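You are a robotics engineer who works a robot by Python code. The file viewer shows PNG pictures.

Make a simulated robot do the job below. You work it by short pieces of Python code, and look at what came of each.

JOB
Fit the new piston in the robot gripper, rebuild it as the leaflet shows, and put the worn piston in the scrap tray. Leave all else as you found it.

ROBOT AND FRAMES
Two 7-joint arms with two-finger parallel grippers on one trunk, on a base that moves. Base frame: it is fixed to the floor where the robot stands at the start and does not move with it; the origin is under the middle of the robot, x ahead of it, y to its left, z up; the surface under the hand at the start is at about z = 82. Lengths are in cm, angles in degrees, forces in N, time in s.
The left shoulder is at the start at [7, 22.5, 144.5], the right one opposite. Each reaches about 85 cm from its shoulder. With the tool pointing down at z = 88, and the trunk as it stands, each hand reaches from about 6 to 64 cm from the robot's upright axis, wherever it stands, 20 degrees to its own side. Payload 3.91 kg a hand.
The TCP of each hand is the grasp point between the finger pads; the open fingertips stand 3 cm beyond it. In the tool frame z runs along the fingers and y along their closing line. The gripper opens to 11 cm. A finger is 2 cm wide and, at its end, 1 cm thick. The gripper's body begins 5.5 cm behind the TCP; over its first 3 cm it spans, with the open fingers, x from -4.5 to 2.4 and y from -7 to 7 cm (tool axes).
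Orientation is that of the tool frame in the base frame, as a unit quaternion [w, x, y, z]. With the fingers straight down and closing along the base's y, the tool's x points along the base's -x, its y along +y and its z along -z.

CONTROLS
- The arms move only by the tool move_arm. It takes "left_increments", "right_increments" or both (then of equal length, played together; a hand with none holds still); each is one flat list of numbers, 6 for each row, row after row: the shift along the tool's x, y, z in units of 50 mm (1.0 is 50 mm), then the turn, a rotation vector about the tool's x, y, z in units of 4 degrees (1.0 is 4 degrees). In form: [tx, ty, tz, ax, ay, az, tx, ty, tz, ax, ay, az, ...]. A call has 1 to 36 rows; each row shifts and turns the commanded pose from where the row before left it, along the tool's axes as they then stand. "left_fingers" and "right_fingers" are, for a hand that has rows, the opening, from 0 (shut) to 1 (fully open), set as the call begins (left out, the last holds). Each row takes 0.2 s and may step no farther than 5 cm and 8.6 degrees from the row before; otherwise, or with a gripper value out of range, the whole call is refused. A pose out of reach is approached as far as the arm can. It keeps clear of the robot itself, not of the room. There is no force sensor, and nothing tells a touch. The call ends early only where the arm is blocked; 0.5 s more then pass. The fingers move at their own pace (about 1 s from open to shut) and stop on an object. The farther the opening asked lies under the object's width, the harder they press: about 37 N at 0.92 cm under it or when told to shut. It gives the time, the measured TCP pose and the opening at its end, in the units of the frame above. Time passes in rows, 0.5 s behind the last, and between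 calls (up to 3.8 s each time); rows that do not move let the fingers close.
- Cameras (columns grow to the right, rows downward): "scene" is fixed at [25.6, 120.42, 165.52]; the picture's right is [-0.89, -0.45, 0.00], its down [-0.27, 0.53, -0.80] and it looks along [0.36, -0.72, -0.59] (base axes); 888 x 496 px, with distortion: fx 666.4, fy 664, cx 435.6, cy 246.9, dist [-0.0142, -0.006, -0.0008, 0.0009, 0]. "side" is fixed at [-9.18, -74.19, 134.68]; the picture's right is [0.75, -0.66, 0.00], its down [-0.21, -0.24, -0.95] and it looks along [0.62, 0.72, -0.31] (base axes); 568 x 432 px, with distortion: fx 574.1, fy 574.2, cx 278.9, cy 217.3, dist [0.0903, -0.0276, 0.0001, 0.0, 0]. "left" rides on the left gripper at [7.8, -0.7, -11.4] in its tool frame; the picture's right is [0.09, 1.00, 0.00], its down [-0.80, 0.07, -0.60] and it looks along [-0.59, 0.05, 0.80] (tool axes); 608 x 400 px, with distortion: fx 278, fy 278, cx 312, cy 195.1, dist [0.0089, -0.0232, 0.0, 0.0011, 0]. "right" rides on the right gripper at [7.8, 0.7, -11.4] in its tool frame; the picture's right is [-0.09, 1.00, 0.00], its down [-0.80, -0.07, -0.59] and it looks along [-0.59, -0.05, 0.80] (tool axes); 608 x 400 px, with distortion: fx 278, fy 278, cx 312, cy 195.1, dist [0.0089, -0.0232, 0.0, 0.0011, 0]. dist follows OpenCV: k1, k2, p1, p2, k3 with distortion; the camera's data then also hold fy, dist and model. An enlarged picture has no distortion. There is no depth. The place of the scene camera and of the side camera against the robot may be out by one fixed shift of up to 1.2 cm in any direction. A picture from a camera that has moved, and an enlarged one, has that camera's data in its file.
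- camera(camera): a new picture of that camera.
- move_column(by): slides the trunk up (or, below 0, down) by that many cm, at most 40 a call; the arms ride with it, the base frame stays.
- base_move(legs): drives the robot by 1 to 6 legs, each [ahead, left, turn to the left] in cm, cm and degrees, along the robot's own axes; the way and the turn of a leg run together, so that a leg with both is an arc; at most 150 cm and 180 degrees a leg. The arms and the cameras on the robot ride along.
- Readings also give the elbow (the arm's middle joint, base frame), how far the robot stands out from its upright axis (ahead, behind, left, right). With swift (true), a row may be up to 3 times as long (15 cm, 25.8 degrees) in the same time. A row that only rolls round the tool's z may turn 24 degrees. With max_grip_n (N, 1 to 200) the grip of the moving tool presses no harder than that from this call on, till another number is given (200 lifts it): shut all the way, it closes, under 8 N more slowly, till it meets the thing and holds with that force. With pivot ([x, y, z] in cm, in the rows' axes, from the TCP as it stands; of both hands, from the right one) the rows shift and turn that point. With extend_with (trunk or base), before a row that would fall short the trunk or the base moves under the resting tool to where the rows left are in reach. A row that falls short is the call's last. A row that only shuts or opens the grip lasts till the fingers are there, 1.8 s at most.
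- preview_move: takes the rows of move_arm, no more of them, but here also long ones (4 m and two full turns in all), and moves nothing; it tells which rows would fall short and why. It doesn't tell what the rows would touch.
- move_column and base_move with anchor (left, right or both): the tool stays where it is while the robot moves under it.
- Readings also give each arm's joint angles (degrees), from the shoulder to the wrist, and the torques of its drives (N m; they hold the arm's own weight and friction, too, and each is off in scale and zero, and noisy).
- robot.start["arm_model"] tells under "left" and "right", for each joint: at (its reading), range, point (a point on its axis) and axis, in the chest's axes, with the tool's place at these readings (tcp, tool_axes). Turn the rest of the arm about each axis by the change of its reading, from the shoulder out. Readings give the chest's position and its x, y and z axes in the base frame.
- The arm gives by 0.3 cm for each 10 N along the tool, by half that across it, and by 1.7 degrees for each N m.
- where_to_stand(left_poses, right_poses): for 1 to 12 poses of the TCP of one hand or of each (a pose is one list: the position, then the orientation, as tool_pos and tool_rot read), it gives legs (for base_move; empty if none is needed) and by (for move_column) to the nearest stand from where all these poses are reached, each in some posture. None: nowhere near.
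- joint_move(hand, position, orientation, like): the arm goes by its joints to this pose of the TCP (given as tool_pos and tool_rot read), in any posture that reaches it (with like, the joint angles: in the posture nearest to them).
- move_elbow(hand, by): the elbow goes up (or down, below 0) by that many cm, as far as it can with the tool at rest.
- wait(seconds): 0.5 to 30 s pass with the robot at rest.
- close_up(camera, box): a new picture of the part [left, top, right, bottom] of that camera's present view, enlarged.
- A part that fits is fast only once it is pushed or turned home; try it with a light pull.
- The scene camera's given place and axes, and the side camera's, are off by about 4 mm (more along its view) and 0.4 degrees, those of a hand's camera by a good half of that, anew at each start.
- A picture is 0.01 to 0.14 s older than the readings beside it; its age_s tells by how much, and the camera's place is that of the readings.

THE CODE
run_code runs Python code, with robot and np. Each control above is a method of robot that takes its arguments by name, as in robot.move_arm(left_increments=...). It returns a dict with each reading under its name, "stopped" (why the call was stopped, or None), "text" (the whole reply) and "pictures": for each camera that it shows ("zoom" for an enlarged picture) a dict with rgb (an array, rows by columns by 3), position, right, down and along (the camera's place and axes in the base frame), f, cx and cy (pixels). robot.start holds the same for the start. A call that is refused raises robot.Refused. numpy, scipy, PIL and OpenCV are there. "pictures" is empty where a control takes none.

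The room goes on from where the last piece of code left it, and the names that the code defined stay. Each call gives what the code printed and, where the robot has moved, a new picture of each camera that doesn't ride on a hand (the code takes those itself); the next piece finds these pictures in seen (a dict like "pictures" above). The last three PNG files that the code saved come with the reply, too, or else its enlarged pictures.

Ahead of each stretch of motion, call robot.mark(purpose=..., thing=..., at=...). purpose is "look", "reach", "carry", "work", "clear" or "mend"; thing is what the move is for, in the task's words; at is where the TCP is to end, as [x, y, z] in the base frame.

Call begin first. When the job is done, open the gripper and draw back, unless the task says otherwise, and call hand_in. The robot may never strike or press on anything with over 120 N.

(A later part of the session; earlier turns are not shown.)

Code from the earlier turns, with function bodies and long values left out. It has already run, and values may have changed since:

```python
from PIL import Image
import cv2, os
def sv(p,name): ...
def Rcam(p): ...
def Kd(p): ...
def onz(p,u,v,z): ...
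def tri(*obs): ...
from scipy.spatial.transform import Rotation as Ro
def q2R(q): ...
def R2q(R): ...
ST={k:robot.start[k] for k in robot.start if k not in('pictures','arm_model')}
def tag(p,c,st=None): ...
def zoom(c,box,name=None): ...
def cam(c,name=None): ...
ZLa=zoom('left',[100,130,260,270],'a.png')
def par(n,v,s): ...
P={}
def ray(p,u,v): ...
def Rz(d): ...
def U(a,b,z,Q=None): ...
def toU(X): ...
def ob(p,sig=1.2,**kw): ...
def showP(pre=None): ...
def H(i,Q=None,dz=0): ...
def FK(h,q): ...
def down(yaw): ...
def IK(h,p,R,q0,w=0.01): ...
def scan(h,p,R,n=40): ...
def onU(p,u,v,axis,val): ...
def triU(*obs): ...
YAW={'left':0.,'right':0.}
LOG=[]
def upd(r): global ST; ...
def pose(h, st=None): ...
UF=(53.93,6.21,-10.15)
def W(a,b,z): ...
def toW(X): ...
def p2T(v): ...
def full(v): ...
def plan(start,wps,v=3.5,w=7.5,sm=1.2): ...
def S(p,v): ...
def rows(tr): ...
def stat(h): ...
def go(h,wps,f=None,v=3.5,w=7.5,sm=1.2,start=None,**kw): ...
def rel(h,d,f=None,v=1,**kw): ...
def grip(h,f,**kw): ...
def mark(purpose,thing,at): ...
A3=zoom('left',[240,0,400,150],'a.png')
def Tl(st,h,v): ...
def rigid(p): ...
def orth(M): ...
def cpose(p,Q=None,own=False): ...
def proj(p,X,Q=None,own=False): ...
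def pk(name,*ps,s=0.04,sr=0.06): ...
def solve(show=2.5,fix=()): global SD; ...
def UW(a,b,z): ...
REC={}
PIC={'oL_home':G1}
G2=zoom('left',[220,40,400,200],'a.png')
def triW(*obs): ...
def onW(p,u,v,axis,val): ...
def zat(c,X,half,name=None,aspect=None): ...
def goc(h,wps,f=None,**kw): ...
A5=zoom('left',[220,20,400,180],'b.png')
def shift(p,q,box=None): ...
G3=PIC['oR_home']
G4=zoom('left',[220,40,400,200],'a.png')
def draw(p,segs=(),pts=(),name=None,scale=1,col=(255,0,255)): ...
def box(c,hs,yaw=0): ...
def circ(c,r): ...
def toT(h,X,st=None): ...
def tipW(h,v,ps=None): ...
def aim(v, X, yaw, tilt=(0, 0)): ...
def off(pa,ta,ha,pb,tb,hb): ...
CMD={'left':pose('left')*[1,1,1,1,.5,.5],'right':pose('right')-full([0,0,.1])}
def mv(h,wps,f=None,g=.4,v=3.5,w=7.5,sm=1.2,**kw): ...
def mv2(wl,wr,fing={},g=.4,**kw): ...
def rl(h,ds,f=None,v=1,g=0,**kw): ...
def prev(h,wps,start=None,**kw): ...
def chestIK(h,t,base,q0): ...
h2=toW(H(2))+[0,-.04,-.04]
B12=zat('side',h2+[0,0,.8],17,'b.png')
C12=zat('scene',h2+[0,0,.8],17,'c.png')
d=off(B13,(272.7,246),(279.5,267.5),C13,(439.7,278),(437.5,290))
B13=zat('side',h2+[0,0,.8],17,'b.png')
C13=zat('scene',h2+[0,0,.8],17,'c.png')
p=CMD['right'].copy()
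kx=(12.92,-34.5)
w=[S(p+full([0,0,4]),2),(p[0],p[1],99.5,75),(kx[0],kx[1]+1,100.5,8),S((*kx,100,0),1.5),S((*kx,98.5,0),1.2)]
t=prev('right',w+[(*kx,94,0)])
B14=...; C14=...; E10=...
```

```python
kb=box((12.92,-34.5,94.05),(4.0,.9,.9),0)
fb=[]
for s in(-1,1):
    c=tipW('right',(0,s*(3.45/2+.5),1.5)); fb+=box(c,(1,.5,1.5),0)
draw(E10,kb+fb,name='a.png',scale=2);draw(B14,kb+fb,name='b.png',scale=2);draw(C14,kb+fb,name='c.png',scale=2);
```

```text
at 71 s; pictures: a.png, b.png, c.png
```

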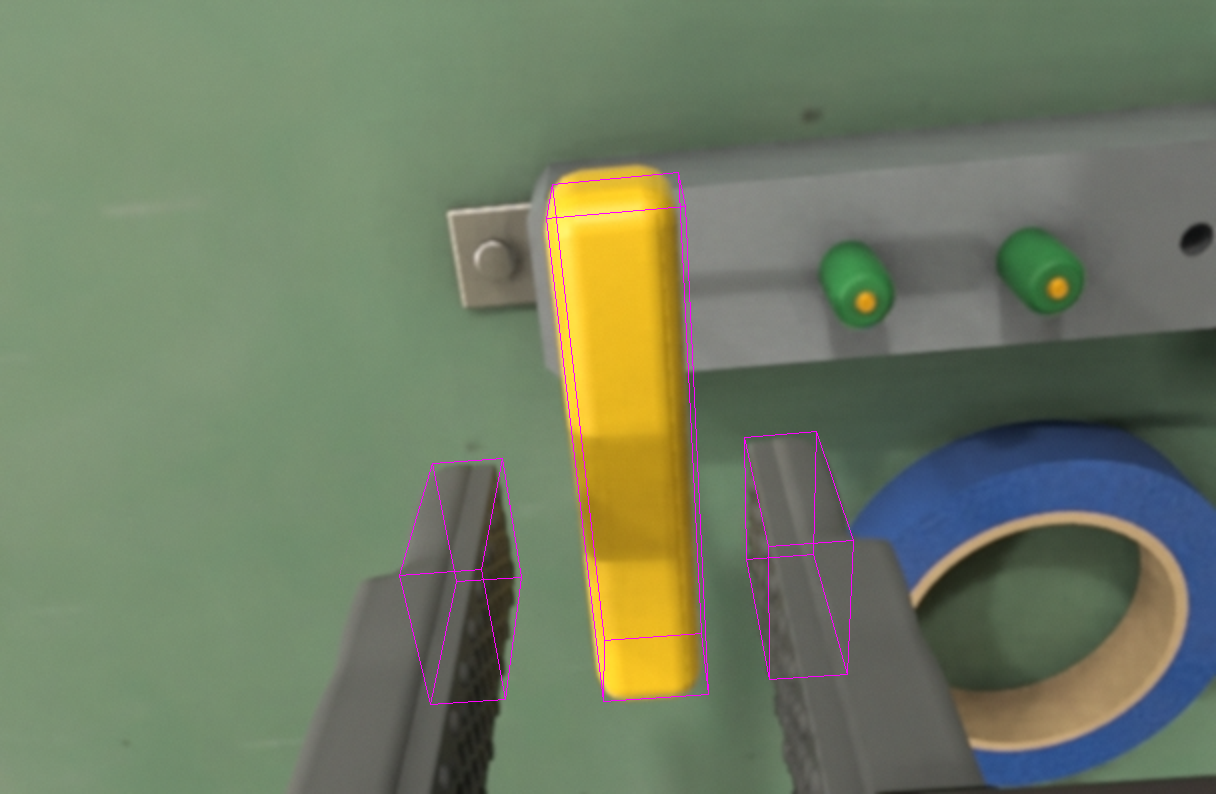

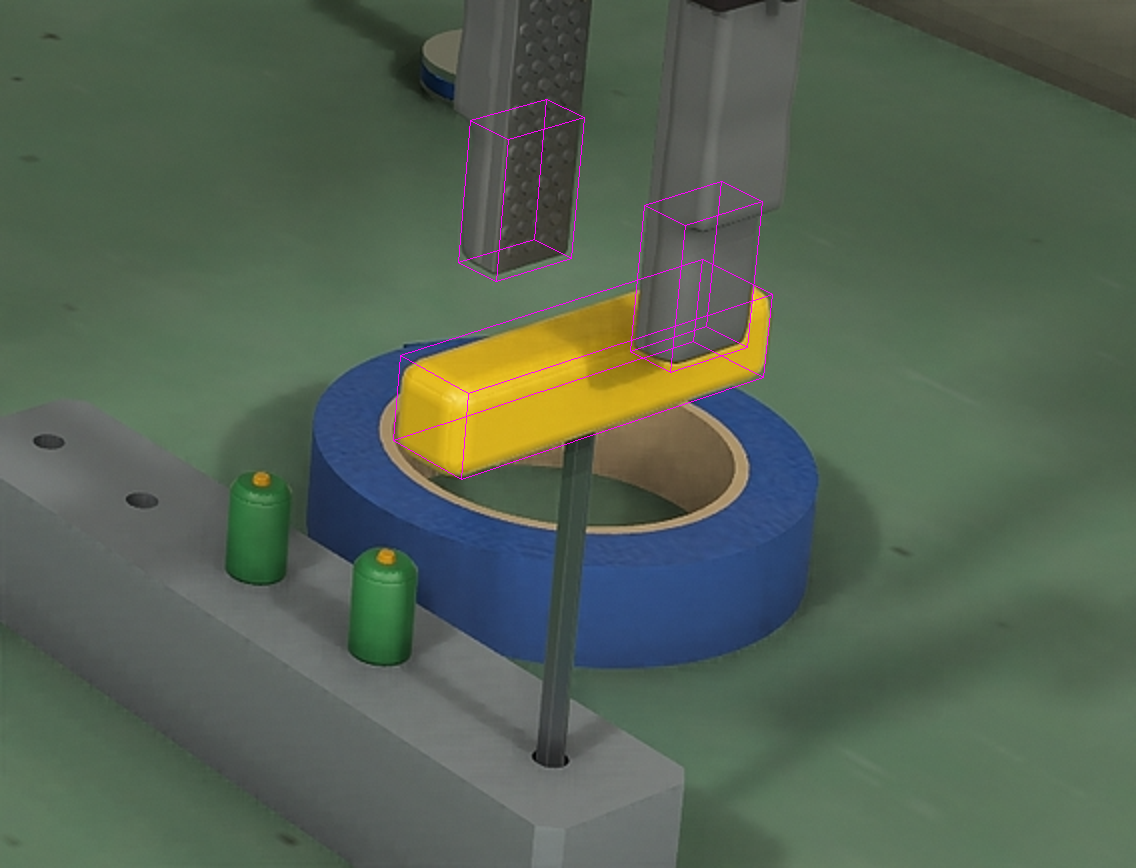

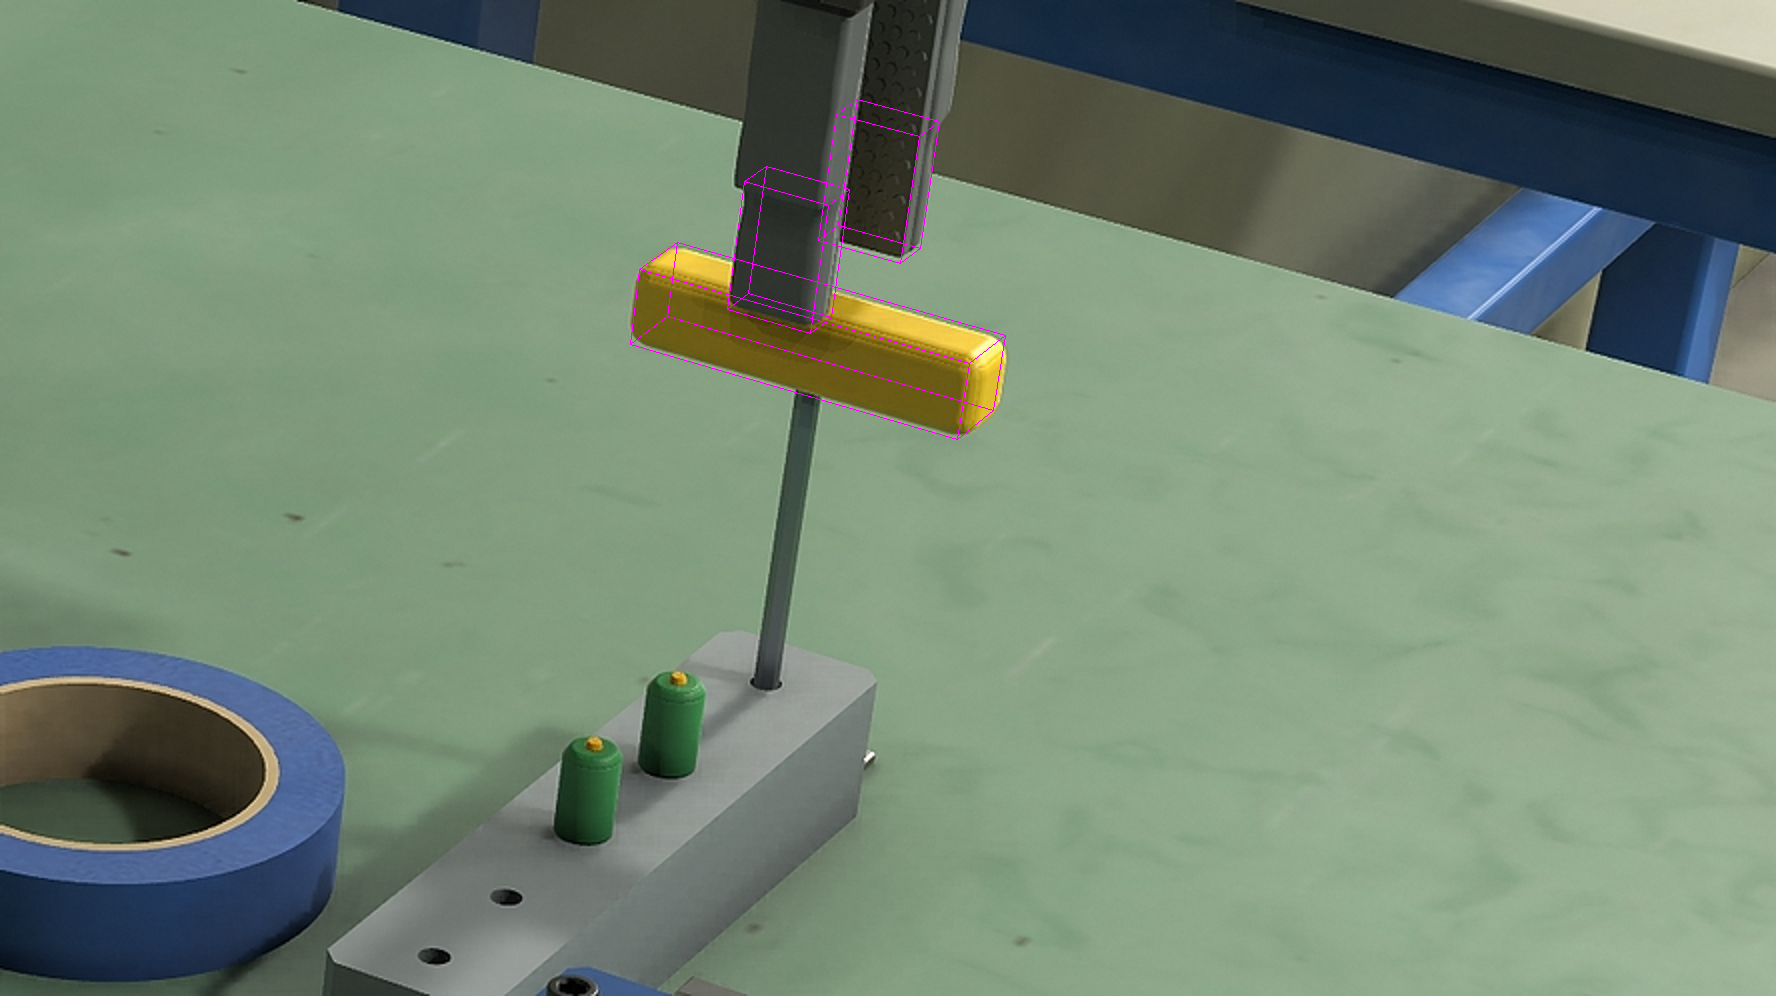

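```python
rl('right',[S((-.1,.08,-2,-.3,-.12,-.08),1.2),S((-.1,.08,-4.35,-.3,-.12,-.08),1.2)],g=.3)
grip('right',0); REC['key_home']=pose('right'); PIC['key_home']=zoom('right',[220,60,400,260],'a.png')
mark('carry','hex key to the back screw',(3.2,-4.8,106))
rl('right',[S((0,0,3.5),1),S((0,0,5.5),1.5)],g=.3)
B15=zoom('side',[390,250,490,365],'b.png'); C15=zoom('scene',[555,80,635,170],'c.png')
```

```text
right [ 12.87 -34.44  94.18  -0.29   0.01  -0.11] w=3.45 q=[  72   49 -110   78  -55   -5  130] zc=144.6 t=72.9 err [ 0.02  0.05  0.06 -0.15  0.04 -0.09]
right [ 12.84 -34.45  94.18  -0.29   0.11   0.01] w=1.72 q=[  72   49 -110   78  -55   -5  130] zc=144.6 t=73.6
right [ 12.77 -34.53  99.69  -0.29   0.     0.  ] w=1.72 q=[  78   54 -108   86  -61   -5  132] zc=144.61 t=75.5 err [-0.08 -0.05  0.05 -0.1   0.02  0.05]
at 75 s; pictures: scene, side, a.png, b.png, c.png
```

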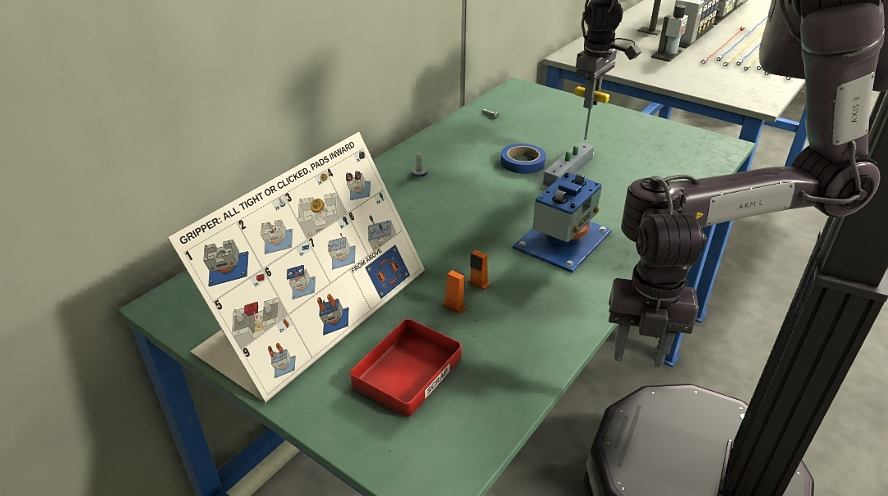

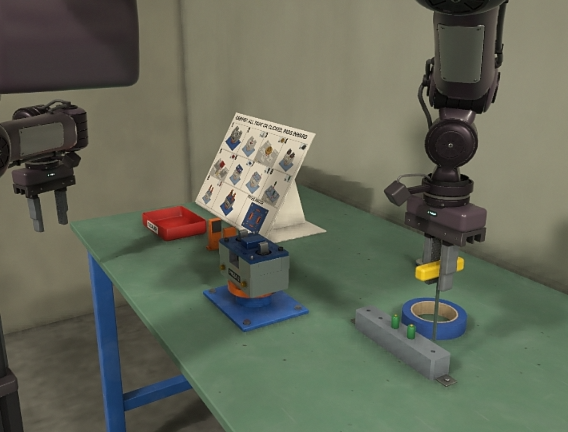

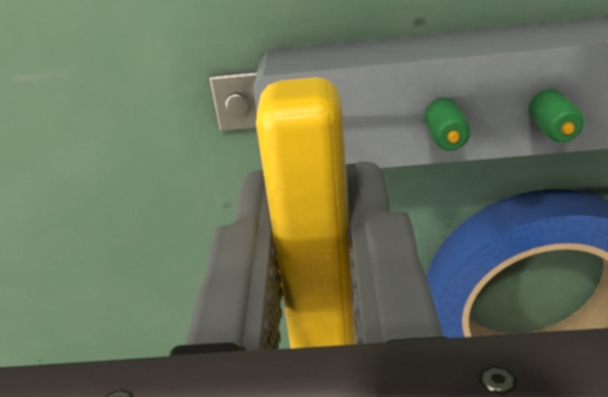

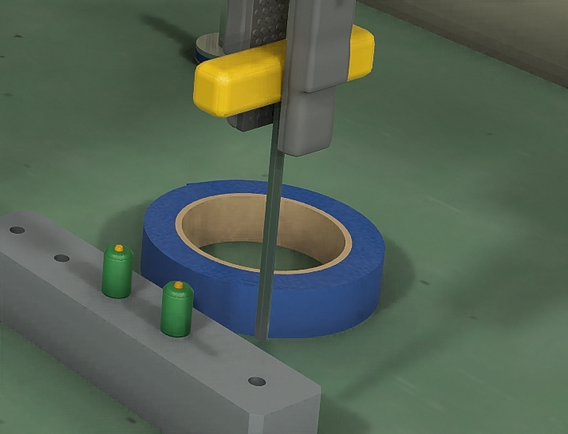

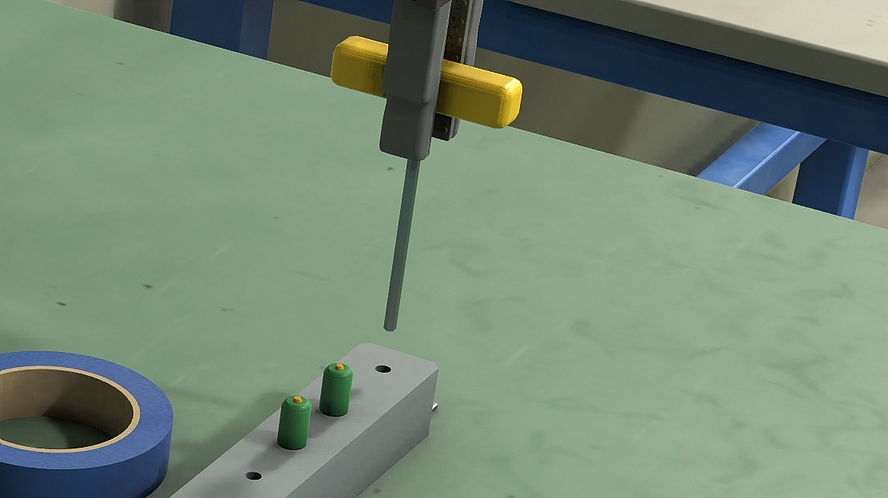

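```python
kt,e=triW((B15,261.5,337),(C15,389.5,328)); kT=toT('right',kt); print(kt,e,kT)
def topview(p,c,half=.8,n=300):
    g=np.linspace(-half,half,n); A_,B_=np.meshgrid(g,g[::-1])   # a to the right, b up
    X=np.array([UF[0],UF[1],0])+np.c_[c[0]+A_.ravel(),c[1]+B_.ravel(),np.full(n*n,c[2])]@Rz(UF[2]).T
    uv=proj(p,X).reshape(n,n,2).astype(np.float32)
    return cv2.remap(p['rgb'],uv[...,0],uv[...,1],cv2.INTER_CUBIC)
def enh(im,lo=1,hi=99,g=.7):
    a,b=np.percentile(im,[lo,hi]); return (np.clip((im.astype(float)-a)/(b-a),0,1)**g*255).astype(np.uint8)
scB=UW(P['ka'],-P['kb'],P['kz']); scF=UW(-P['ka'],P['kb'],P['kz']); print(scB,scF)
zB=zat('scene',scB,15);zF=zat('scene',scF,15)
r1=np.hstack([enh(topview(p,scB)) for p in (A5,G3,G4,zB)]); r2=np.hstack([enh(topview(p,scF)) for p in (A3,G2,ZLa,zF)])
Image.fromarray(np.vstack([r1,r2])).save('a.png')
k1=zat('side',kt+[0,0,1],14);k2=zat('scene',kt+[0,0,1],14)
Image.fromarray(np.hstack([enh(k1['rgb'][:434,134:434]),enh(k2['rgb'][32:466,294:594])])).save('b.png')
```

```text
[ 12.92 -34.58  87.56] [0.01 0.01] [-0.15 -0.05 12.13]
[ 3.2  -4.84 94.73] [-3.26  4.77 94.73]
at 75 s; pictures: a.png, b.png
```

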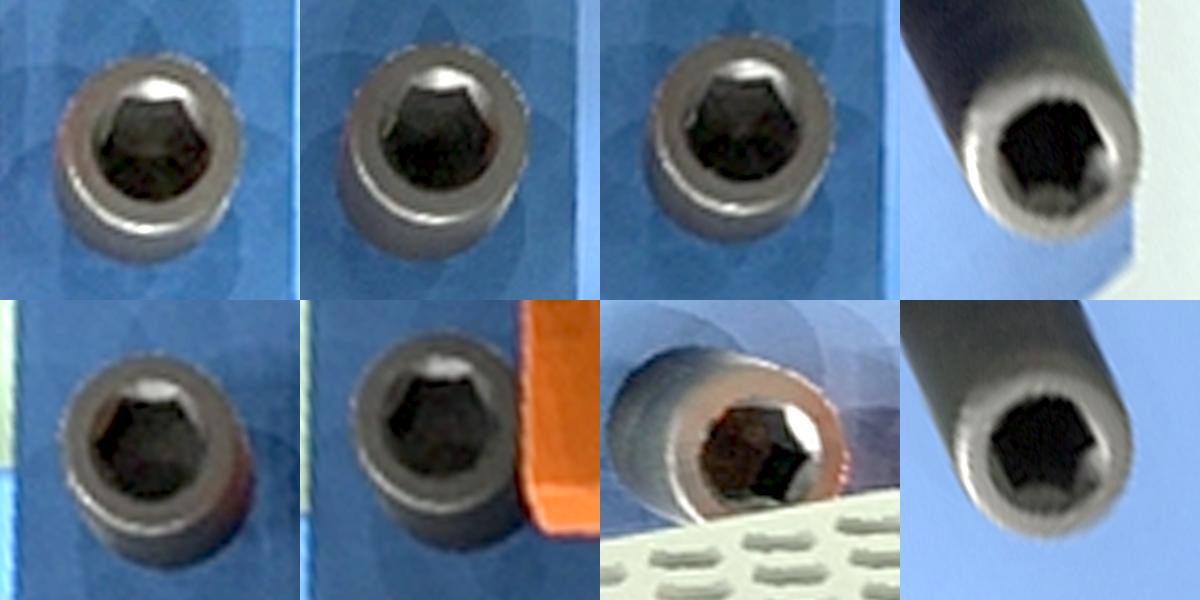

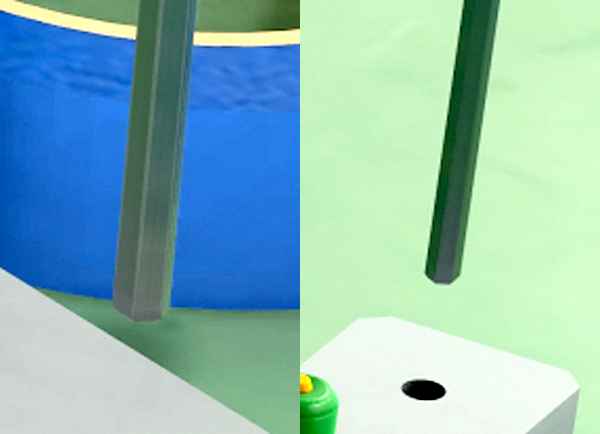

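```python
kT=np.array([-.12,-.02,12.13])
t=aim(kT,scB+[0,0,1.0],30)
w=[(12,-32,104,2),(6,-14,110,22),(t[0],t[1]-.3,110,30),S(t+full([0,0,1.5]),1),S(t,.6)]
tt=prev('right',w);print(tt)
if tt.startswith('every'):
    mv('right',w)
    B16=zat('side',scB+[0,0,.5],16,'a.png'); C16=zat('scene',scB+[0,0,.5],16,'b.png'); E11=zoom('right',[220,30,400,200],'c.png')
```

```text
every row is in reach
right [  3.15  -4.73 107.81  29.85   0.43   0.16] w=1.71 q=[  90   14 -109   94  -71   -2  150] zc=144.7 t=78.9 err [ 0.07  0.15 -0.05 -0.15  0.43  0.16]
at 79 s; pictures: scene, side, a.png, b.png, c.png
```

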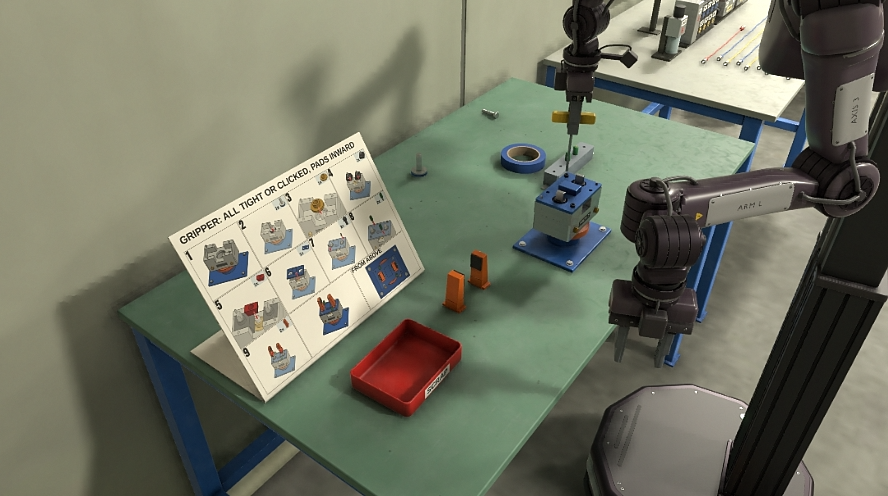

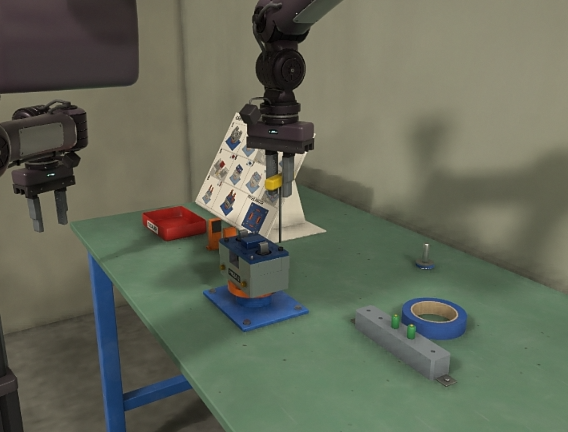

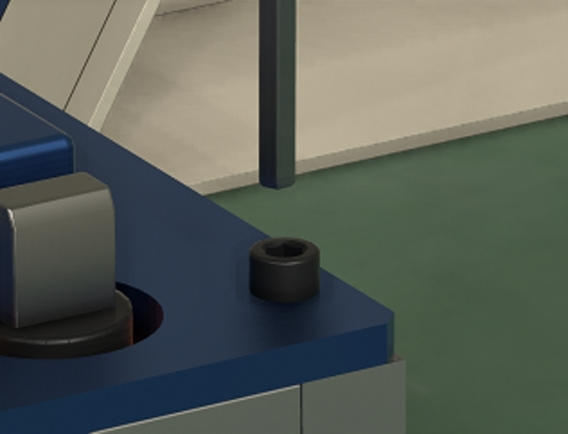

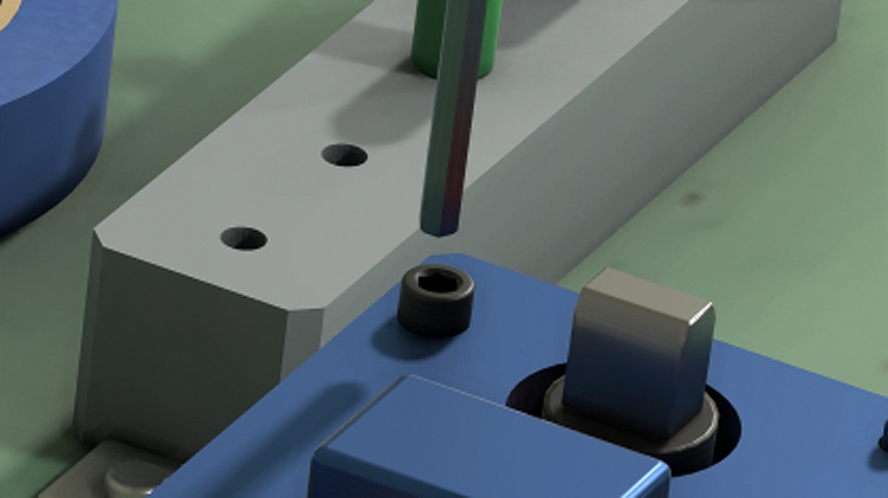

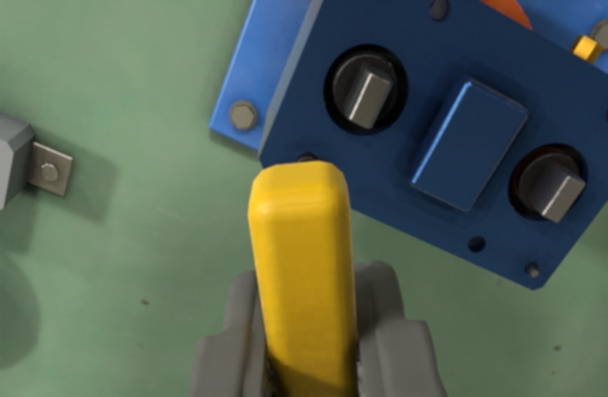

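```python
d=off(B16,(278,183),(284.5,249),C16,(438.5,229),(437.5,279))
KT=[]
def keyobs(pa,ta,pb,tb):
    X,_=tri((pa,*ta),(pb,*tb)); v=toT('right',toW(X),pa['st']); KT.append(v); print('kT',v)
keyobs(B16,(278,183),C16,(438.5,229))
rl('right',[S((d[0],d[1],d[2]+.2),.35)])
B17=zat('side',scB+[0,0,.5],16,'a.png'); C17=zat('scene',scB+[0,0,.5],16,'b.png')
```

```text
tip [ 3.22 -4.63 95.65] [0.01 0.01] hole [ 3.22 -4.83 94.76] [0.01 0.01] d [-0.   -0.2  -0.89]
kT [-0.09 -0.05 12.16]
right [  3.05  -5.12 107.28  29.85  -0.29   0.14] w=1.71 q=[  89   15 -109   94  -71   -3  150] zc=144.7 t=80.8 err [-0.06 -0.1   0.13 -0.09 -0.47  0.07]
at 81 s; pictures: scene, side, a.png, b.png
```

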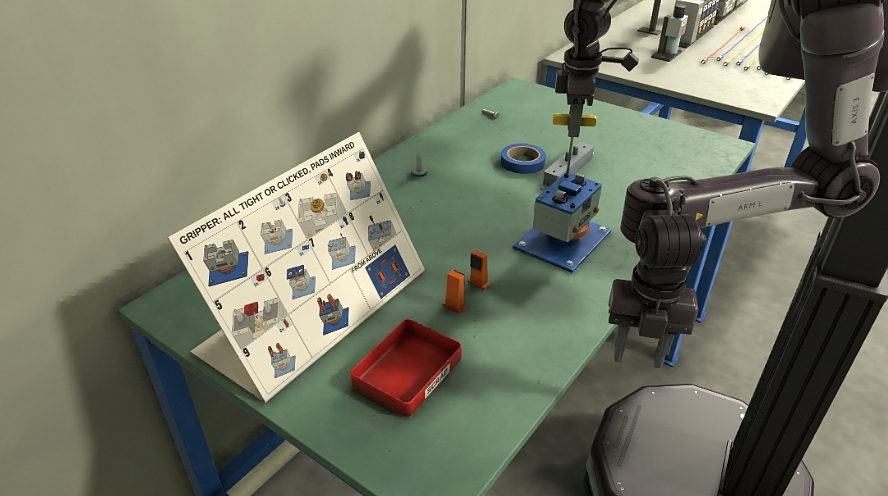

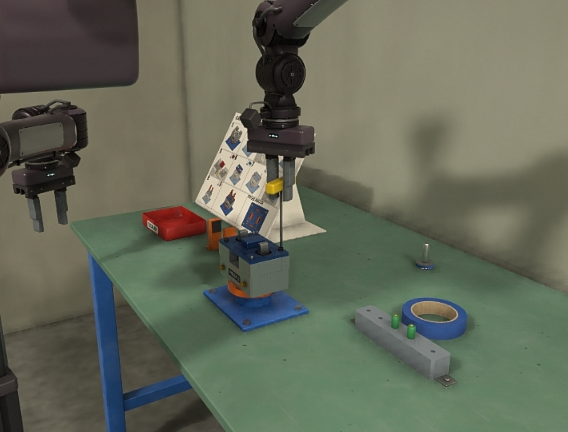

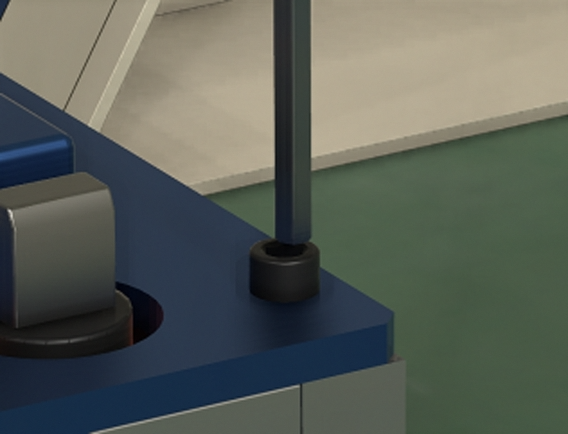

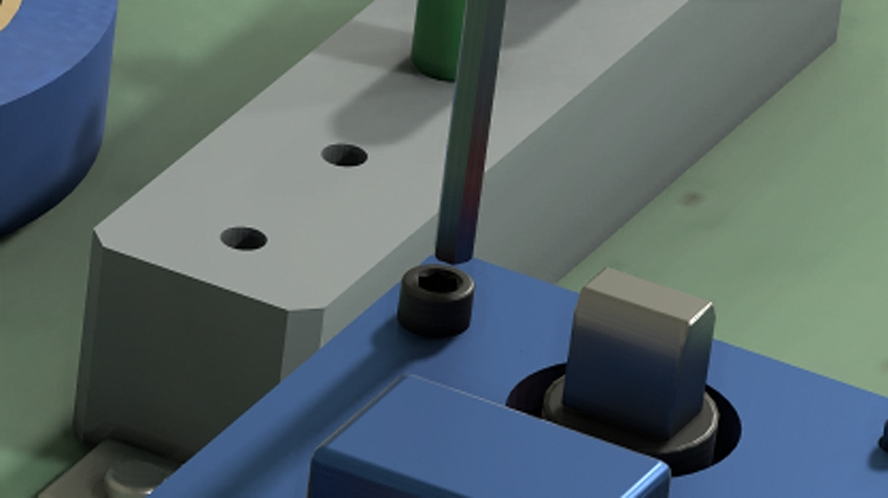

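```python
d=off(B17,(294,239),(284.5,249),C17,(454,257),(437.5,279)); keyobs(B17,(294,239),C17,(454,257))
for s in LOG[-4:]: print(s['t'],s['right_joint angles'],s['right_joint torques'],s['right_tool_rot'],s['chest axes'][2])
def Jac(h,st=None):
    st=st or ST; q=np.array(st[h+'_joint angles'],float); Rc=Rz(-UF[2])@np.array(st['chest axes']).T; p,R,_=FK(h,q); J=np.zeros((6,7))
    for i in range(7):
        q2=q.copy();q2[i]+=.01;p2,R2,_=FK(h,q2); J[:3,i]=Rc@(p2-p)/.01; J[3:,i]=Rc@np.degrees(Ro.from_matrix(R2@R.T).as_rotvec())/.01
    return J
J=Jac('right');print(J); print(np.linalg.pinv(J)@np.array([0,-.2,-.69,0,0,0]))
```

```text
tip [ 3.18 -5.13 95.  ] [0.01 0.01] hole [ 3.22 -4.83 94.76] [0.01 0.01] d [ 0.05  0.3  -0.24]
kT [-0.16 -0.03 12.27]
73.6 [71.9, 49.1, -109.9, 77.6, -54.6, -4.8, 129.5] [11.64, 2.7, 5.24, 0.93, -0.06, -0.11, -0.12] [0.0, 0.091, 0.996, 0.001] [0.0027, -0.0005, 1.0]
75.5 [78.0, 53.8, -108.5, 85.6, -61.4, -5.0, 132.0] [10.98, 1.68, 5.36, 0.27, 0.01, 0.0, -0.19] [0.0, 0.091, 0.996, 0.0] [0.0027, -0.0006, 1.0]
78.9 [89.5, 14.5, -108.8, 94.3, -70.8, -1.8, 149.8] [12.66, 0.6, 6.53, 1.37, -0.06, 0.01, -0.14] [0.0, -0.171, 0.985, 0.004] [0.0029, 0.0008, 1.0]
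80.8 [88.9, 14.7, -109.4, 94.4, -70.6, -2.7, 149.7] [12.8, 0.39, 6.34, 1.06, -0.11, -0.12, -0.06] [-0.002, -0.171, 0.985, -0.002] [0.0029, 0.0008, 1.0]
[[ 0.64  0.46  0.06 -0.65  0.   -0.33  0.  ]
 [ 0.12 -0.56  0.64  0.05  0.46  0.   -0.  ]
 [ 0.62 -0.01  0.5   0.01 -0.   -0.    0.  ]
 [ 0.18 -0.02  1.    0.04  1.    0.01  0.  ]
 [-0.98 -0.   -0.08  0.34 -0.01  1.   -0.  ]
 [ 0.   -1.   -0.02  0.94 -0.04 -0.   -1.  ]]
[-0.64  0.12 -0.57 -0.3   0.7  -0.57 -0.43]
at 81 s; pictures: none, as the robot has not moved
```

```python
rl('right',[S((.04,.26,-.08),.15)])
B17=zat('side',scB+[0,0,.5],16,'a.png'); C17=zat('scene',scB+[0,0,.5],16,'b.png'); print(ST['right_joint angles'])
```

```text
right [  3.05  -4.92 107.07  29.85  -0.29   0.14] w=1.71 q=[  89   14 -109   94  -70   -3  150] zc=144.7 t=81.9 err [-0.1  -0.15 -0.   -0.09 -0.47  0.07]
[88.7, 14.2, -109.4, 93.9, -70.5, -2.8, 149.7]
at 82 s; pictures: scene, side, a.png, b.png
```

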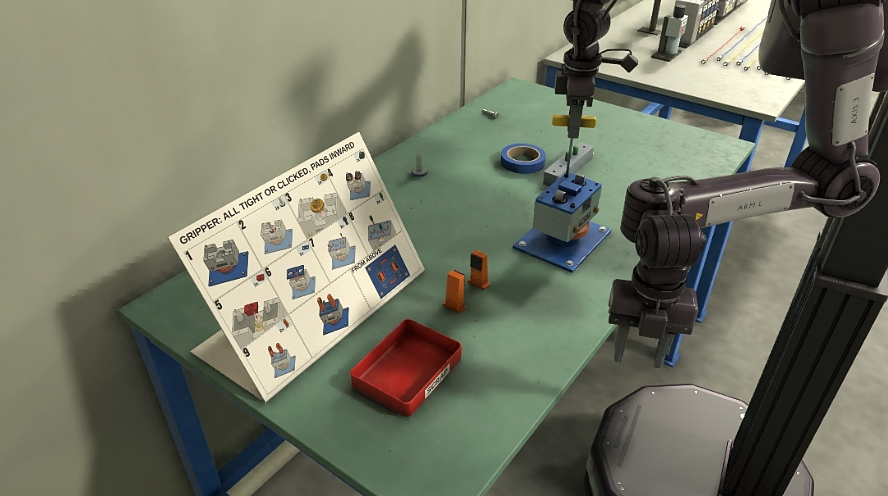

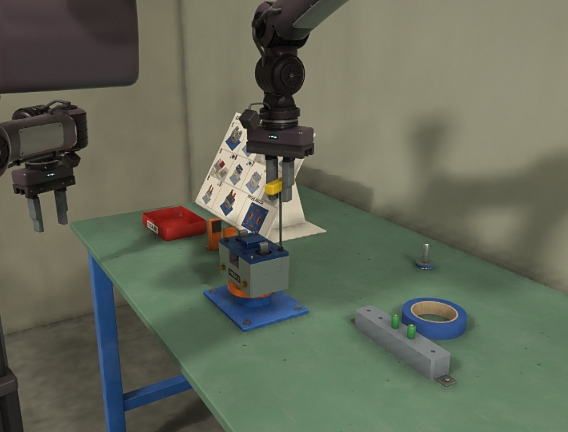

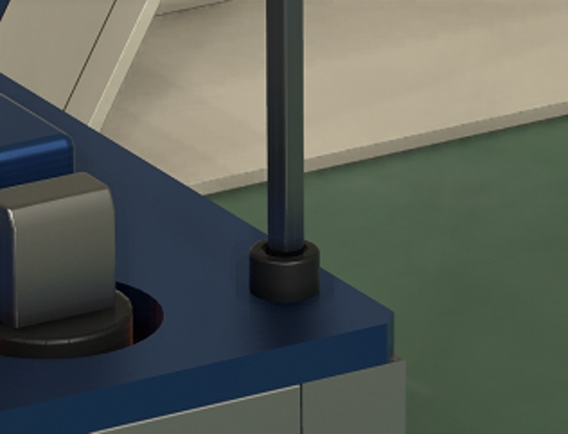

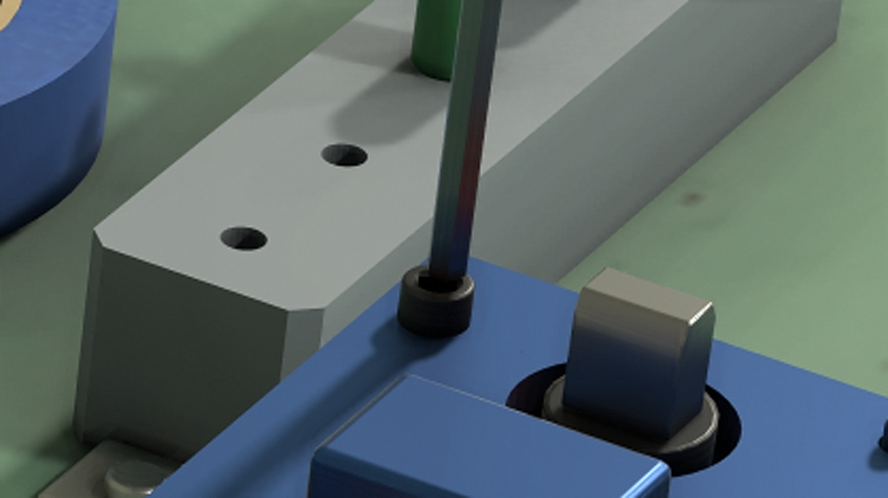

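```python
d=off(B17,(286.5,247),(284.5,249),C17,(448,271.5),(437.5,279)); keyobs(B17,(286.5,247),C17,(448,271.5))
mark('work','put the key in the back screw and loosen it',pose('right'))
rl('right',[S((d[0],d[1],0),.1),S((d[0],d[1],-.45),.15)])
B17=zat('side',scB+[0,0,.5],16,'a.png'); C17=zat('scene',scB+[0,0,.5],16,'b.png'); print(ST['right_joint angles'])
```

```text
tip [ 3.16 -4.98 94.85] [0. 0.] hole [ 3.22 -4.83 94.76] [0.01 0.01] d [ 0.06  0.14 -0.08]
kT [-0.12 -0.06 12.22]
right [  3.18  -4.62 106.87  29.96  -0.15   0.07] w=1.71 q=[  88   14 -109   93  -70   -2  149] zc=144.73 t=83.1 err [-0.03 -0.    0.25  0.02 -0.32  0.01]
[88.4, 13.6, -109.3, 92.8, -70.5, -2.5, 149.3]
at 83 s; pictures: scene, side, a.png, b.png
```

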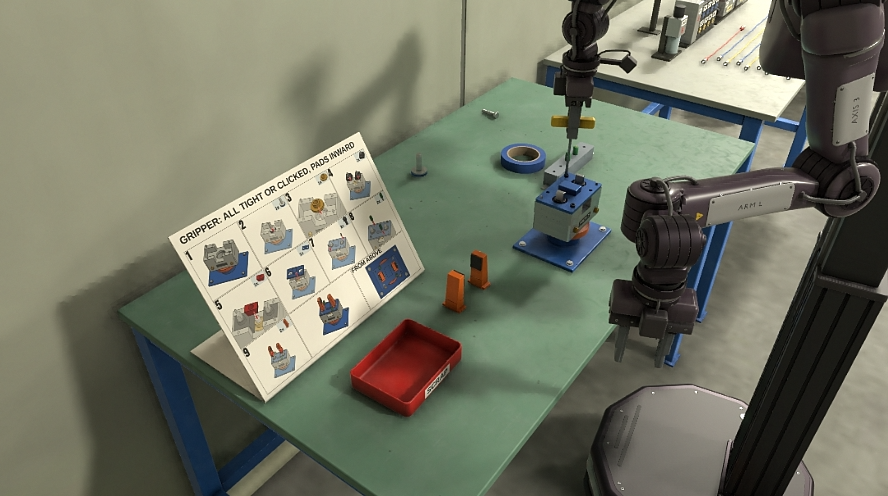

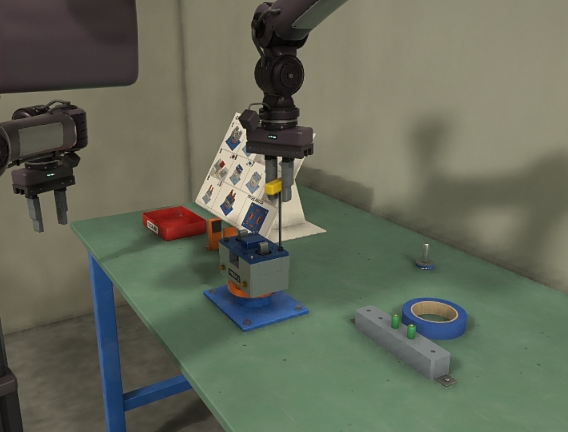

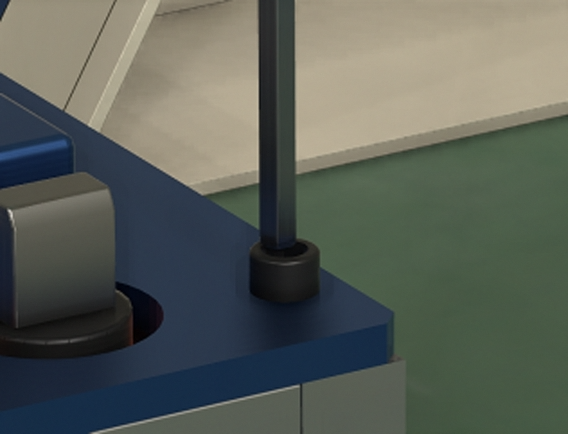

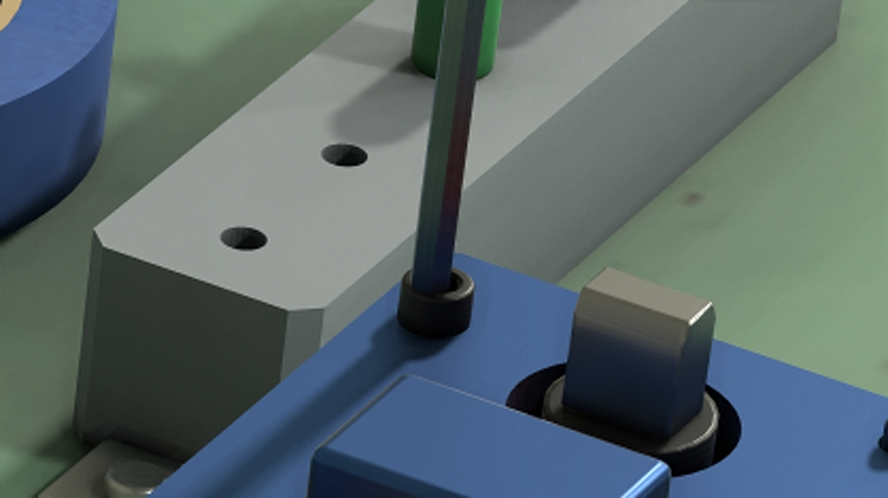

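```python
d=off(B17,(278.5,243.5),(284.5,249),C17,(430.5,285),(437.5,279)); keyobs(B17,(278.5,243.5),C17,(430.5,285))
rl('right',[S((d[0]*.8,d[1]*.9,.08),.05)])
B17=zat('side',scB+[0,0,.5],16,'a.png'); C17=zat('scene',scB+[0,0,.5],16,'b.png'); print(ST['right_joint angles'])
```

```text
tip [ 3.23 -4.64 94.77] [0. 0.] hole [ 3.22 -4.83 94.76] [0.01 0.01] d [-0.01 -0.19 -0.  ]
kT [-0.06 -0.02 12.1 ]
right [  3.14  -4.92 106.88  29.96   0.11   0.04] w=1.71 q=[  88   14 -109   94  -70   -3  149] zc=144.5 t=84.8 err [-0.07 -0.13  0.18  0.02 -0.06 -0.02]
[88.4, 14.3, -109.3, 93.6, -70.3, -2.9, 149.3]
at 85 s; pictures: scene, side, a.png, b.png
```

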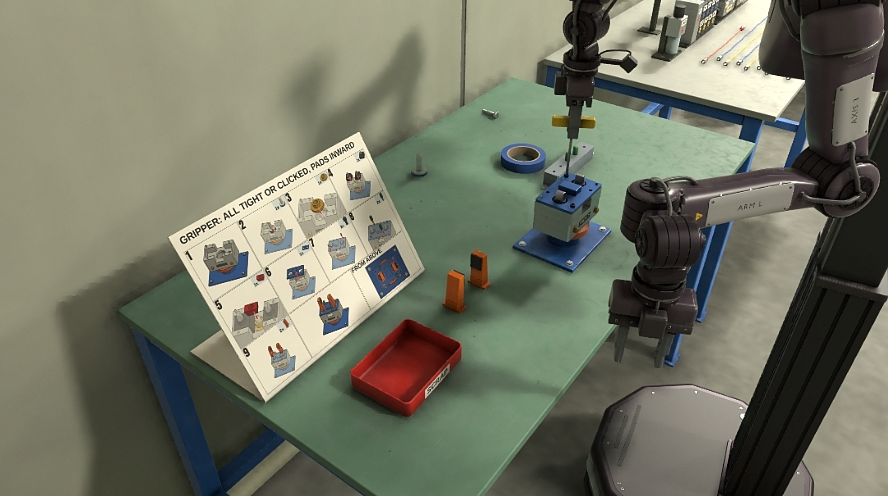

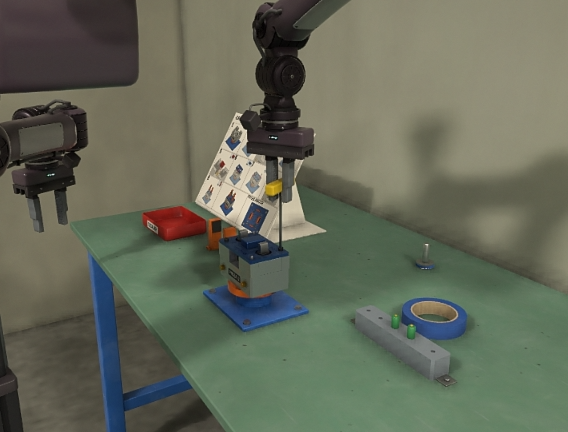

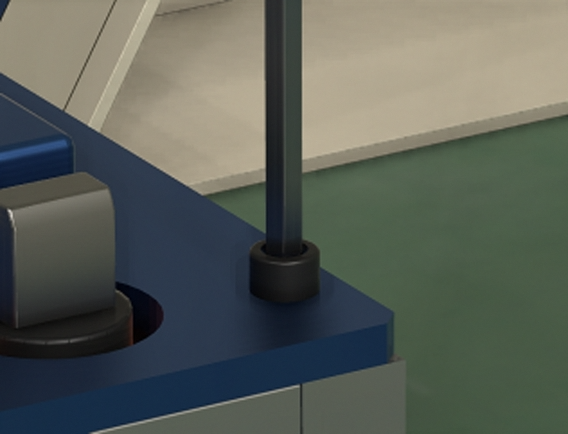

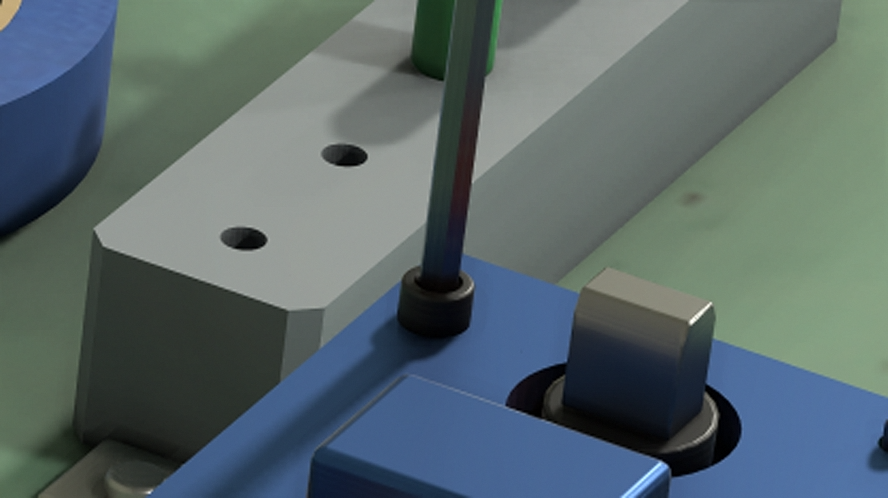

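```python
kT=np.array([-.11,-.04,12.17])
hb=[245,150,320,215]
Hs0=zoom('side',hb)
rl('right',[S((0.02,0.03,-.45),.15)])
Hs1=zoom('side',hb,'c.png'); print(shift(Hs0,Hs1,(150,130,330,300)), 'cm/px',105/Hs1['f'])
B17=zat('side',scB+[0,0,.5],16,'a.png'); C17=zat('scene',scB+[0,0,.5],16,'b.png'); print(ST['right_joint angles'],ST['right_joint torques'],tipW('right',kT))
```

```text
right [  3.22  -4.76 106.56  30.07  -0.04   0.11] w=1.71 q=[  88   14 -110   93  -70   -3  149] zc=144.59 t=85.9 err [-0.01  0.01  0.31  0.13 -0.21  0.04]
(array([ 0.93, 10.72]), 0.95) cm/px 0.027340190079416744
[88.0, 14.1, -109.5, 92.9, -70.1, -2.9, 148.7] [10.81, 0.78, 4.65, 1.04, 0.13, -0.14, -0.13] [ 3.31 -4.75 94.39]
at 86 s; pictures: scene, side, c.png, a.png, b.png
```

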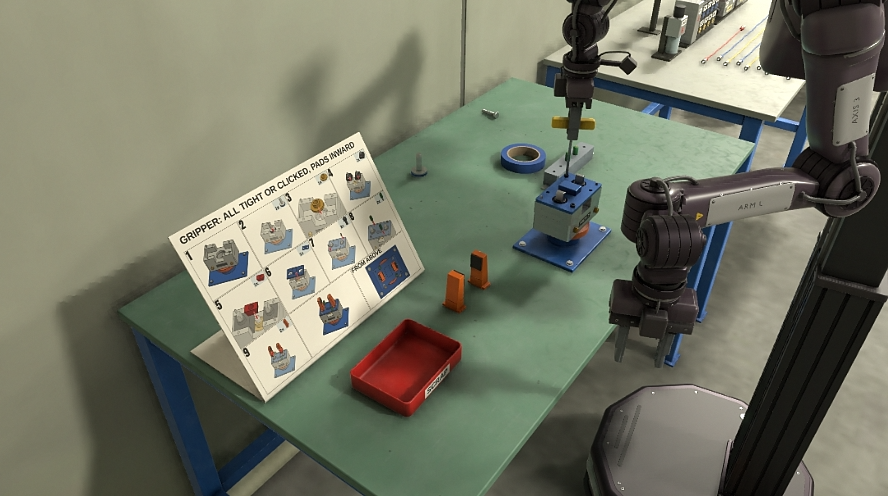

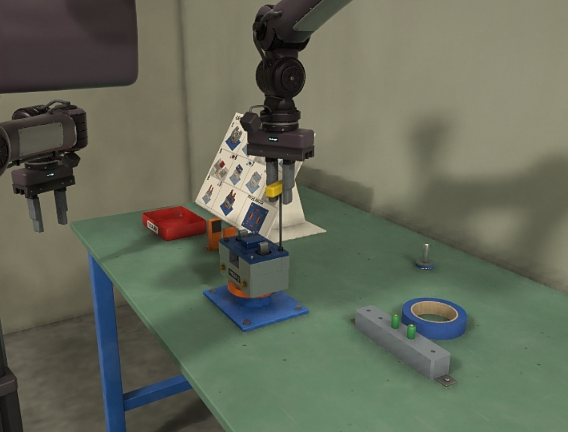

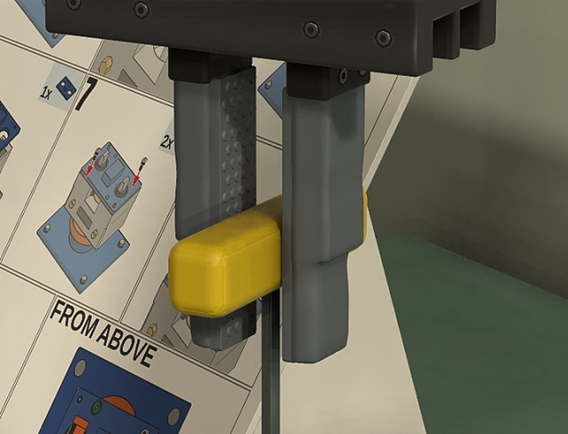

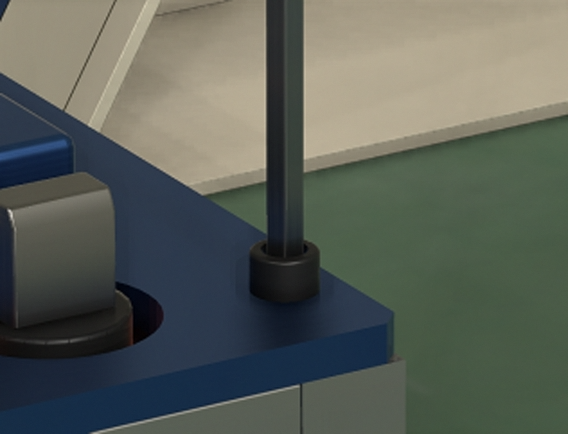

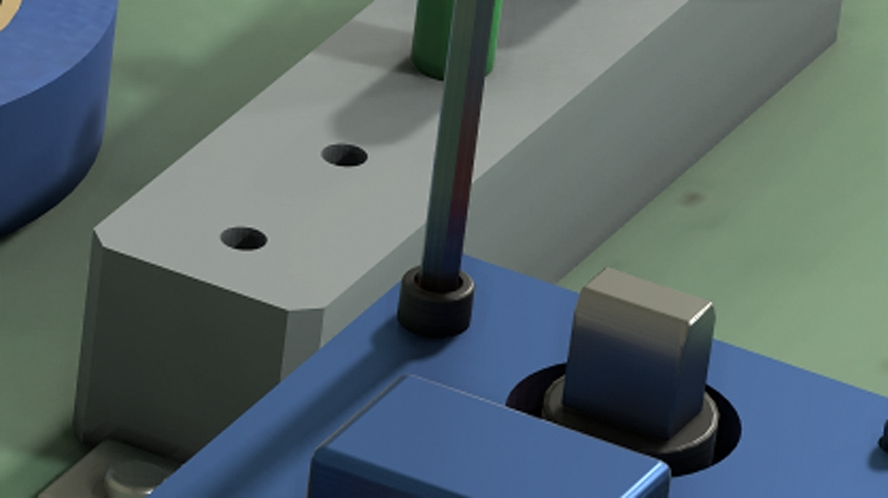

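```python
def roll(h,deg,piv,step=15,ramp=(3,6,10)):
    n=abs(deg); s=[]
    for x in ramp:
        if sum(s)+x<=n*.5: s.append(x)
    e=[x for x in (8,4) if sum(s)+12<=n]; rest=n-sum(s)-sum(e); k=int(np.ceil(rest/step)) if rest>0 else 0
    s=s+[rest/k]*k+e if k else s+e
    tip=tipW(h,piv,CMD[h]); tgt=aim(piv,tip,CMD[h][3]+deg,CMD[h][4:])
    YAW[h]=tgt[3]+UF[2]
    r=upd(robot.move_arm(**{h+'_increments':[float(v) for x in s for v in (0,0,0,0,0,-np.sign(deg)*x/4)]},pivot=[float(x) for x in piv]))
    CMD[h]=tgt
    if r['stopped']: print(r['text']); CMD[h]=pose(h)
    print(stat(h),'err',pose(h)-tgt,'tau',ST[h+'_joint torques'],'tip',tipW(h,piv)); return r
K0=zoom('right',[220,60,400,260])
roll('right',60,kT,step=8,ramp=(3,5))
K1=zoom('right',[220,60,400,260],'c.png'); print(shift(K0,K1,(265,85,335,160)))
B17=zat('side',scB+[0,0,.5],16,'a.png'); C17=zat('scene',scB+[0,0,.5],16,'b.png')
```

```text
right [  3.28  -4.95 106.54  89.92   0.07   0.09] w=1.71 q=[  96   11 -119   95  -62    3   93] zc=144.57 t=88.3 err [-0.02 -0.1   0.29 -0.02 -0.1   0.03] tau [10.92, 0.77, 4.27, -0.17, 0.17, -0.3, -0.08] tip [ 3.3  -4.82 94.37]
(array([14.89, -0.61]), 0.85)
at 88 s; pictures: scene, side, c.png, a.png, b.png
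```

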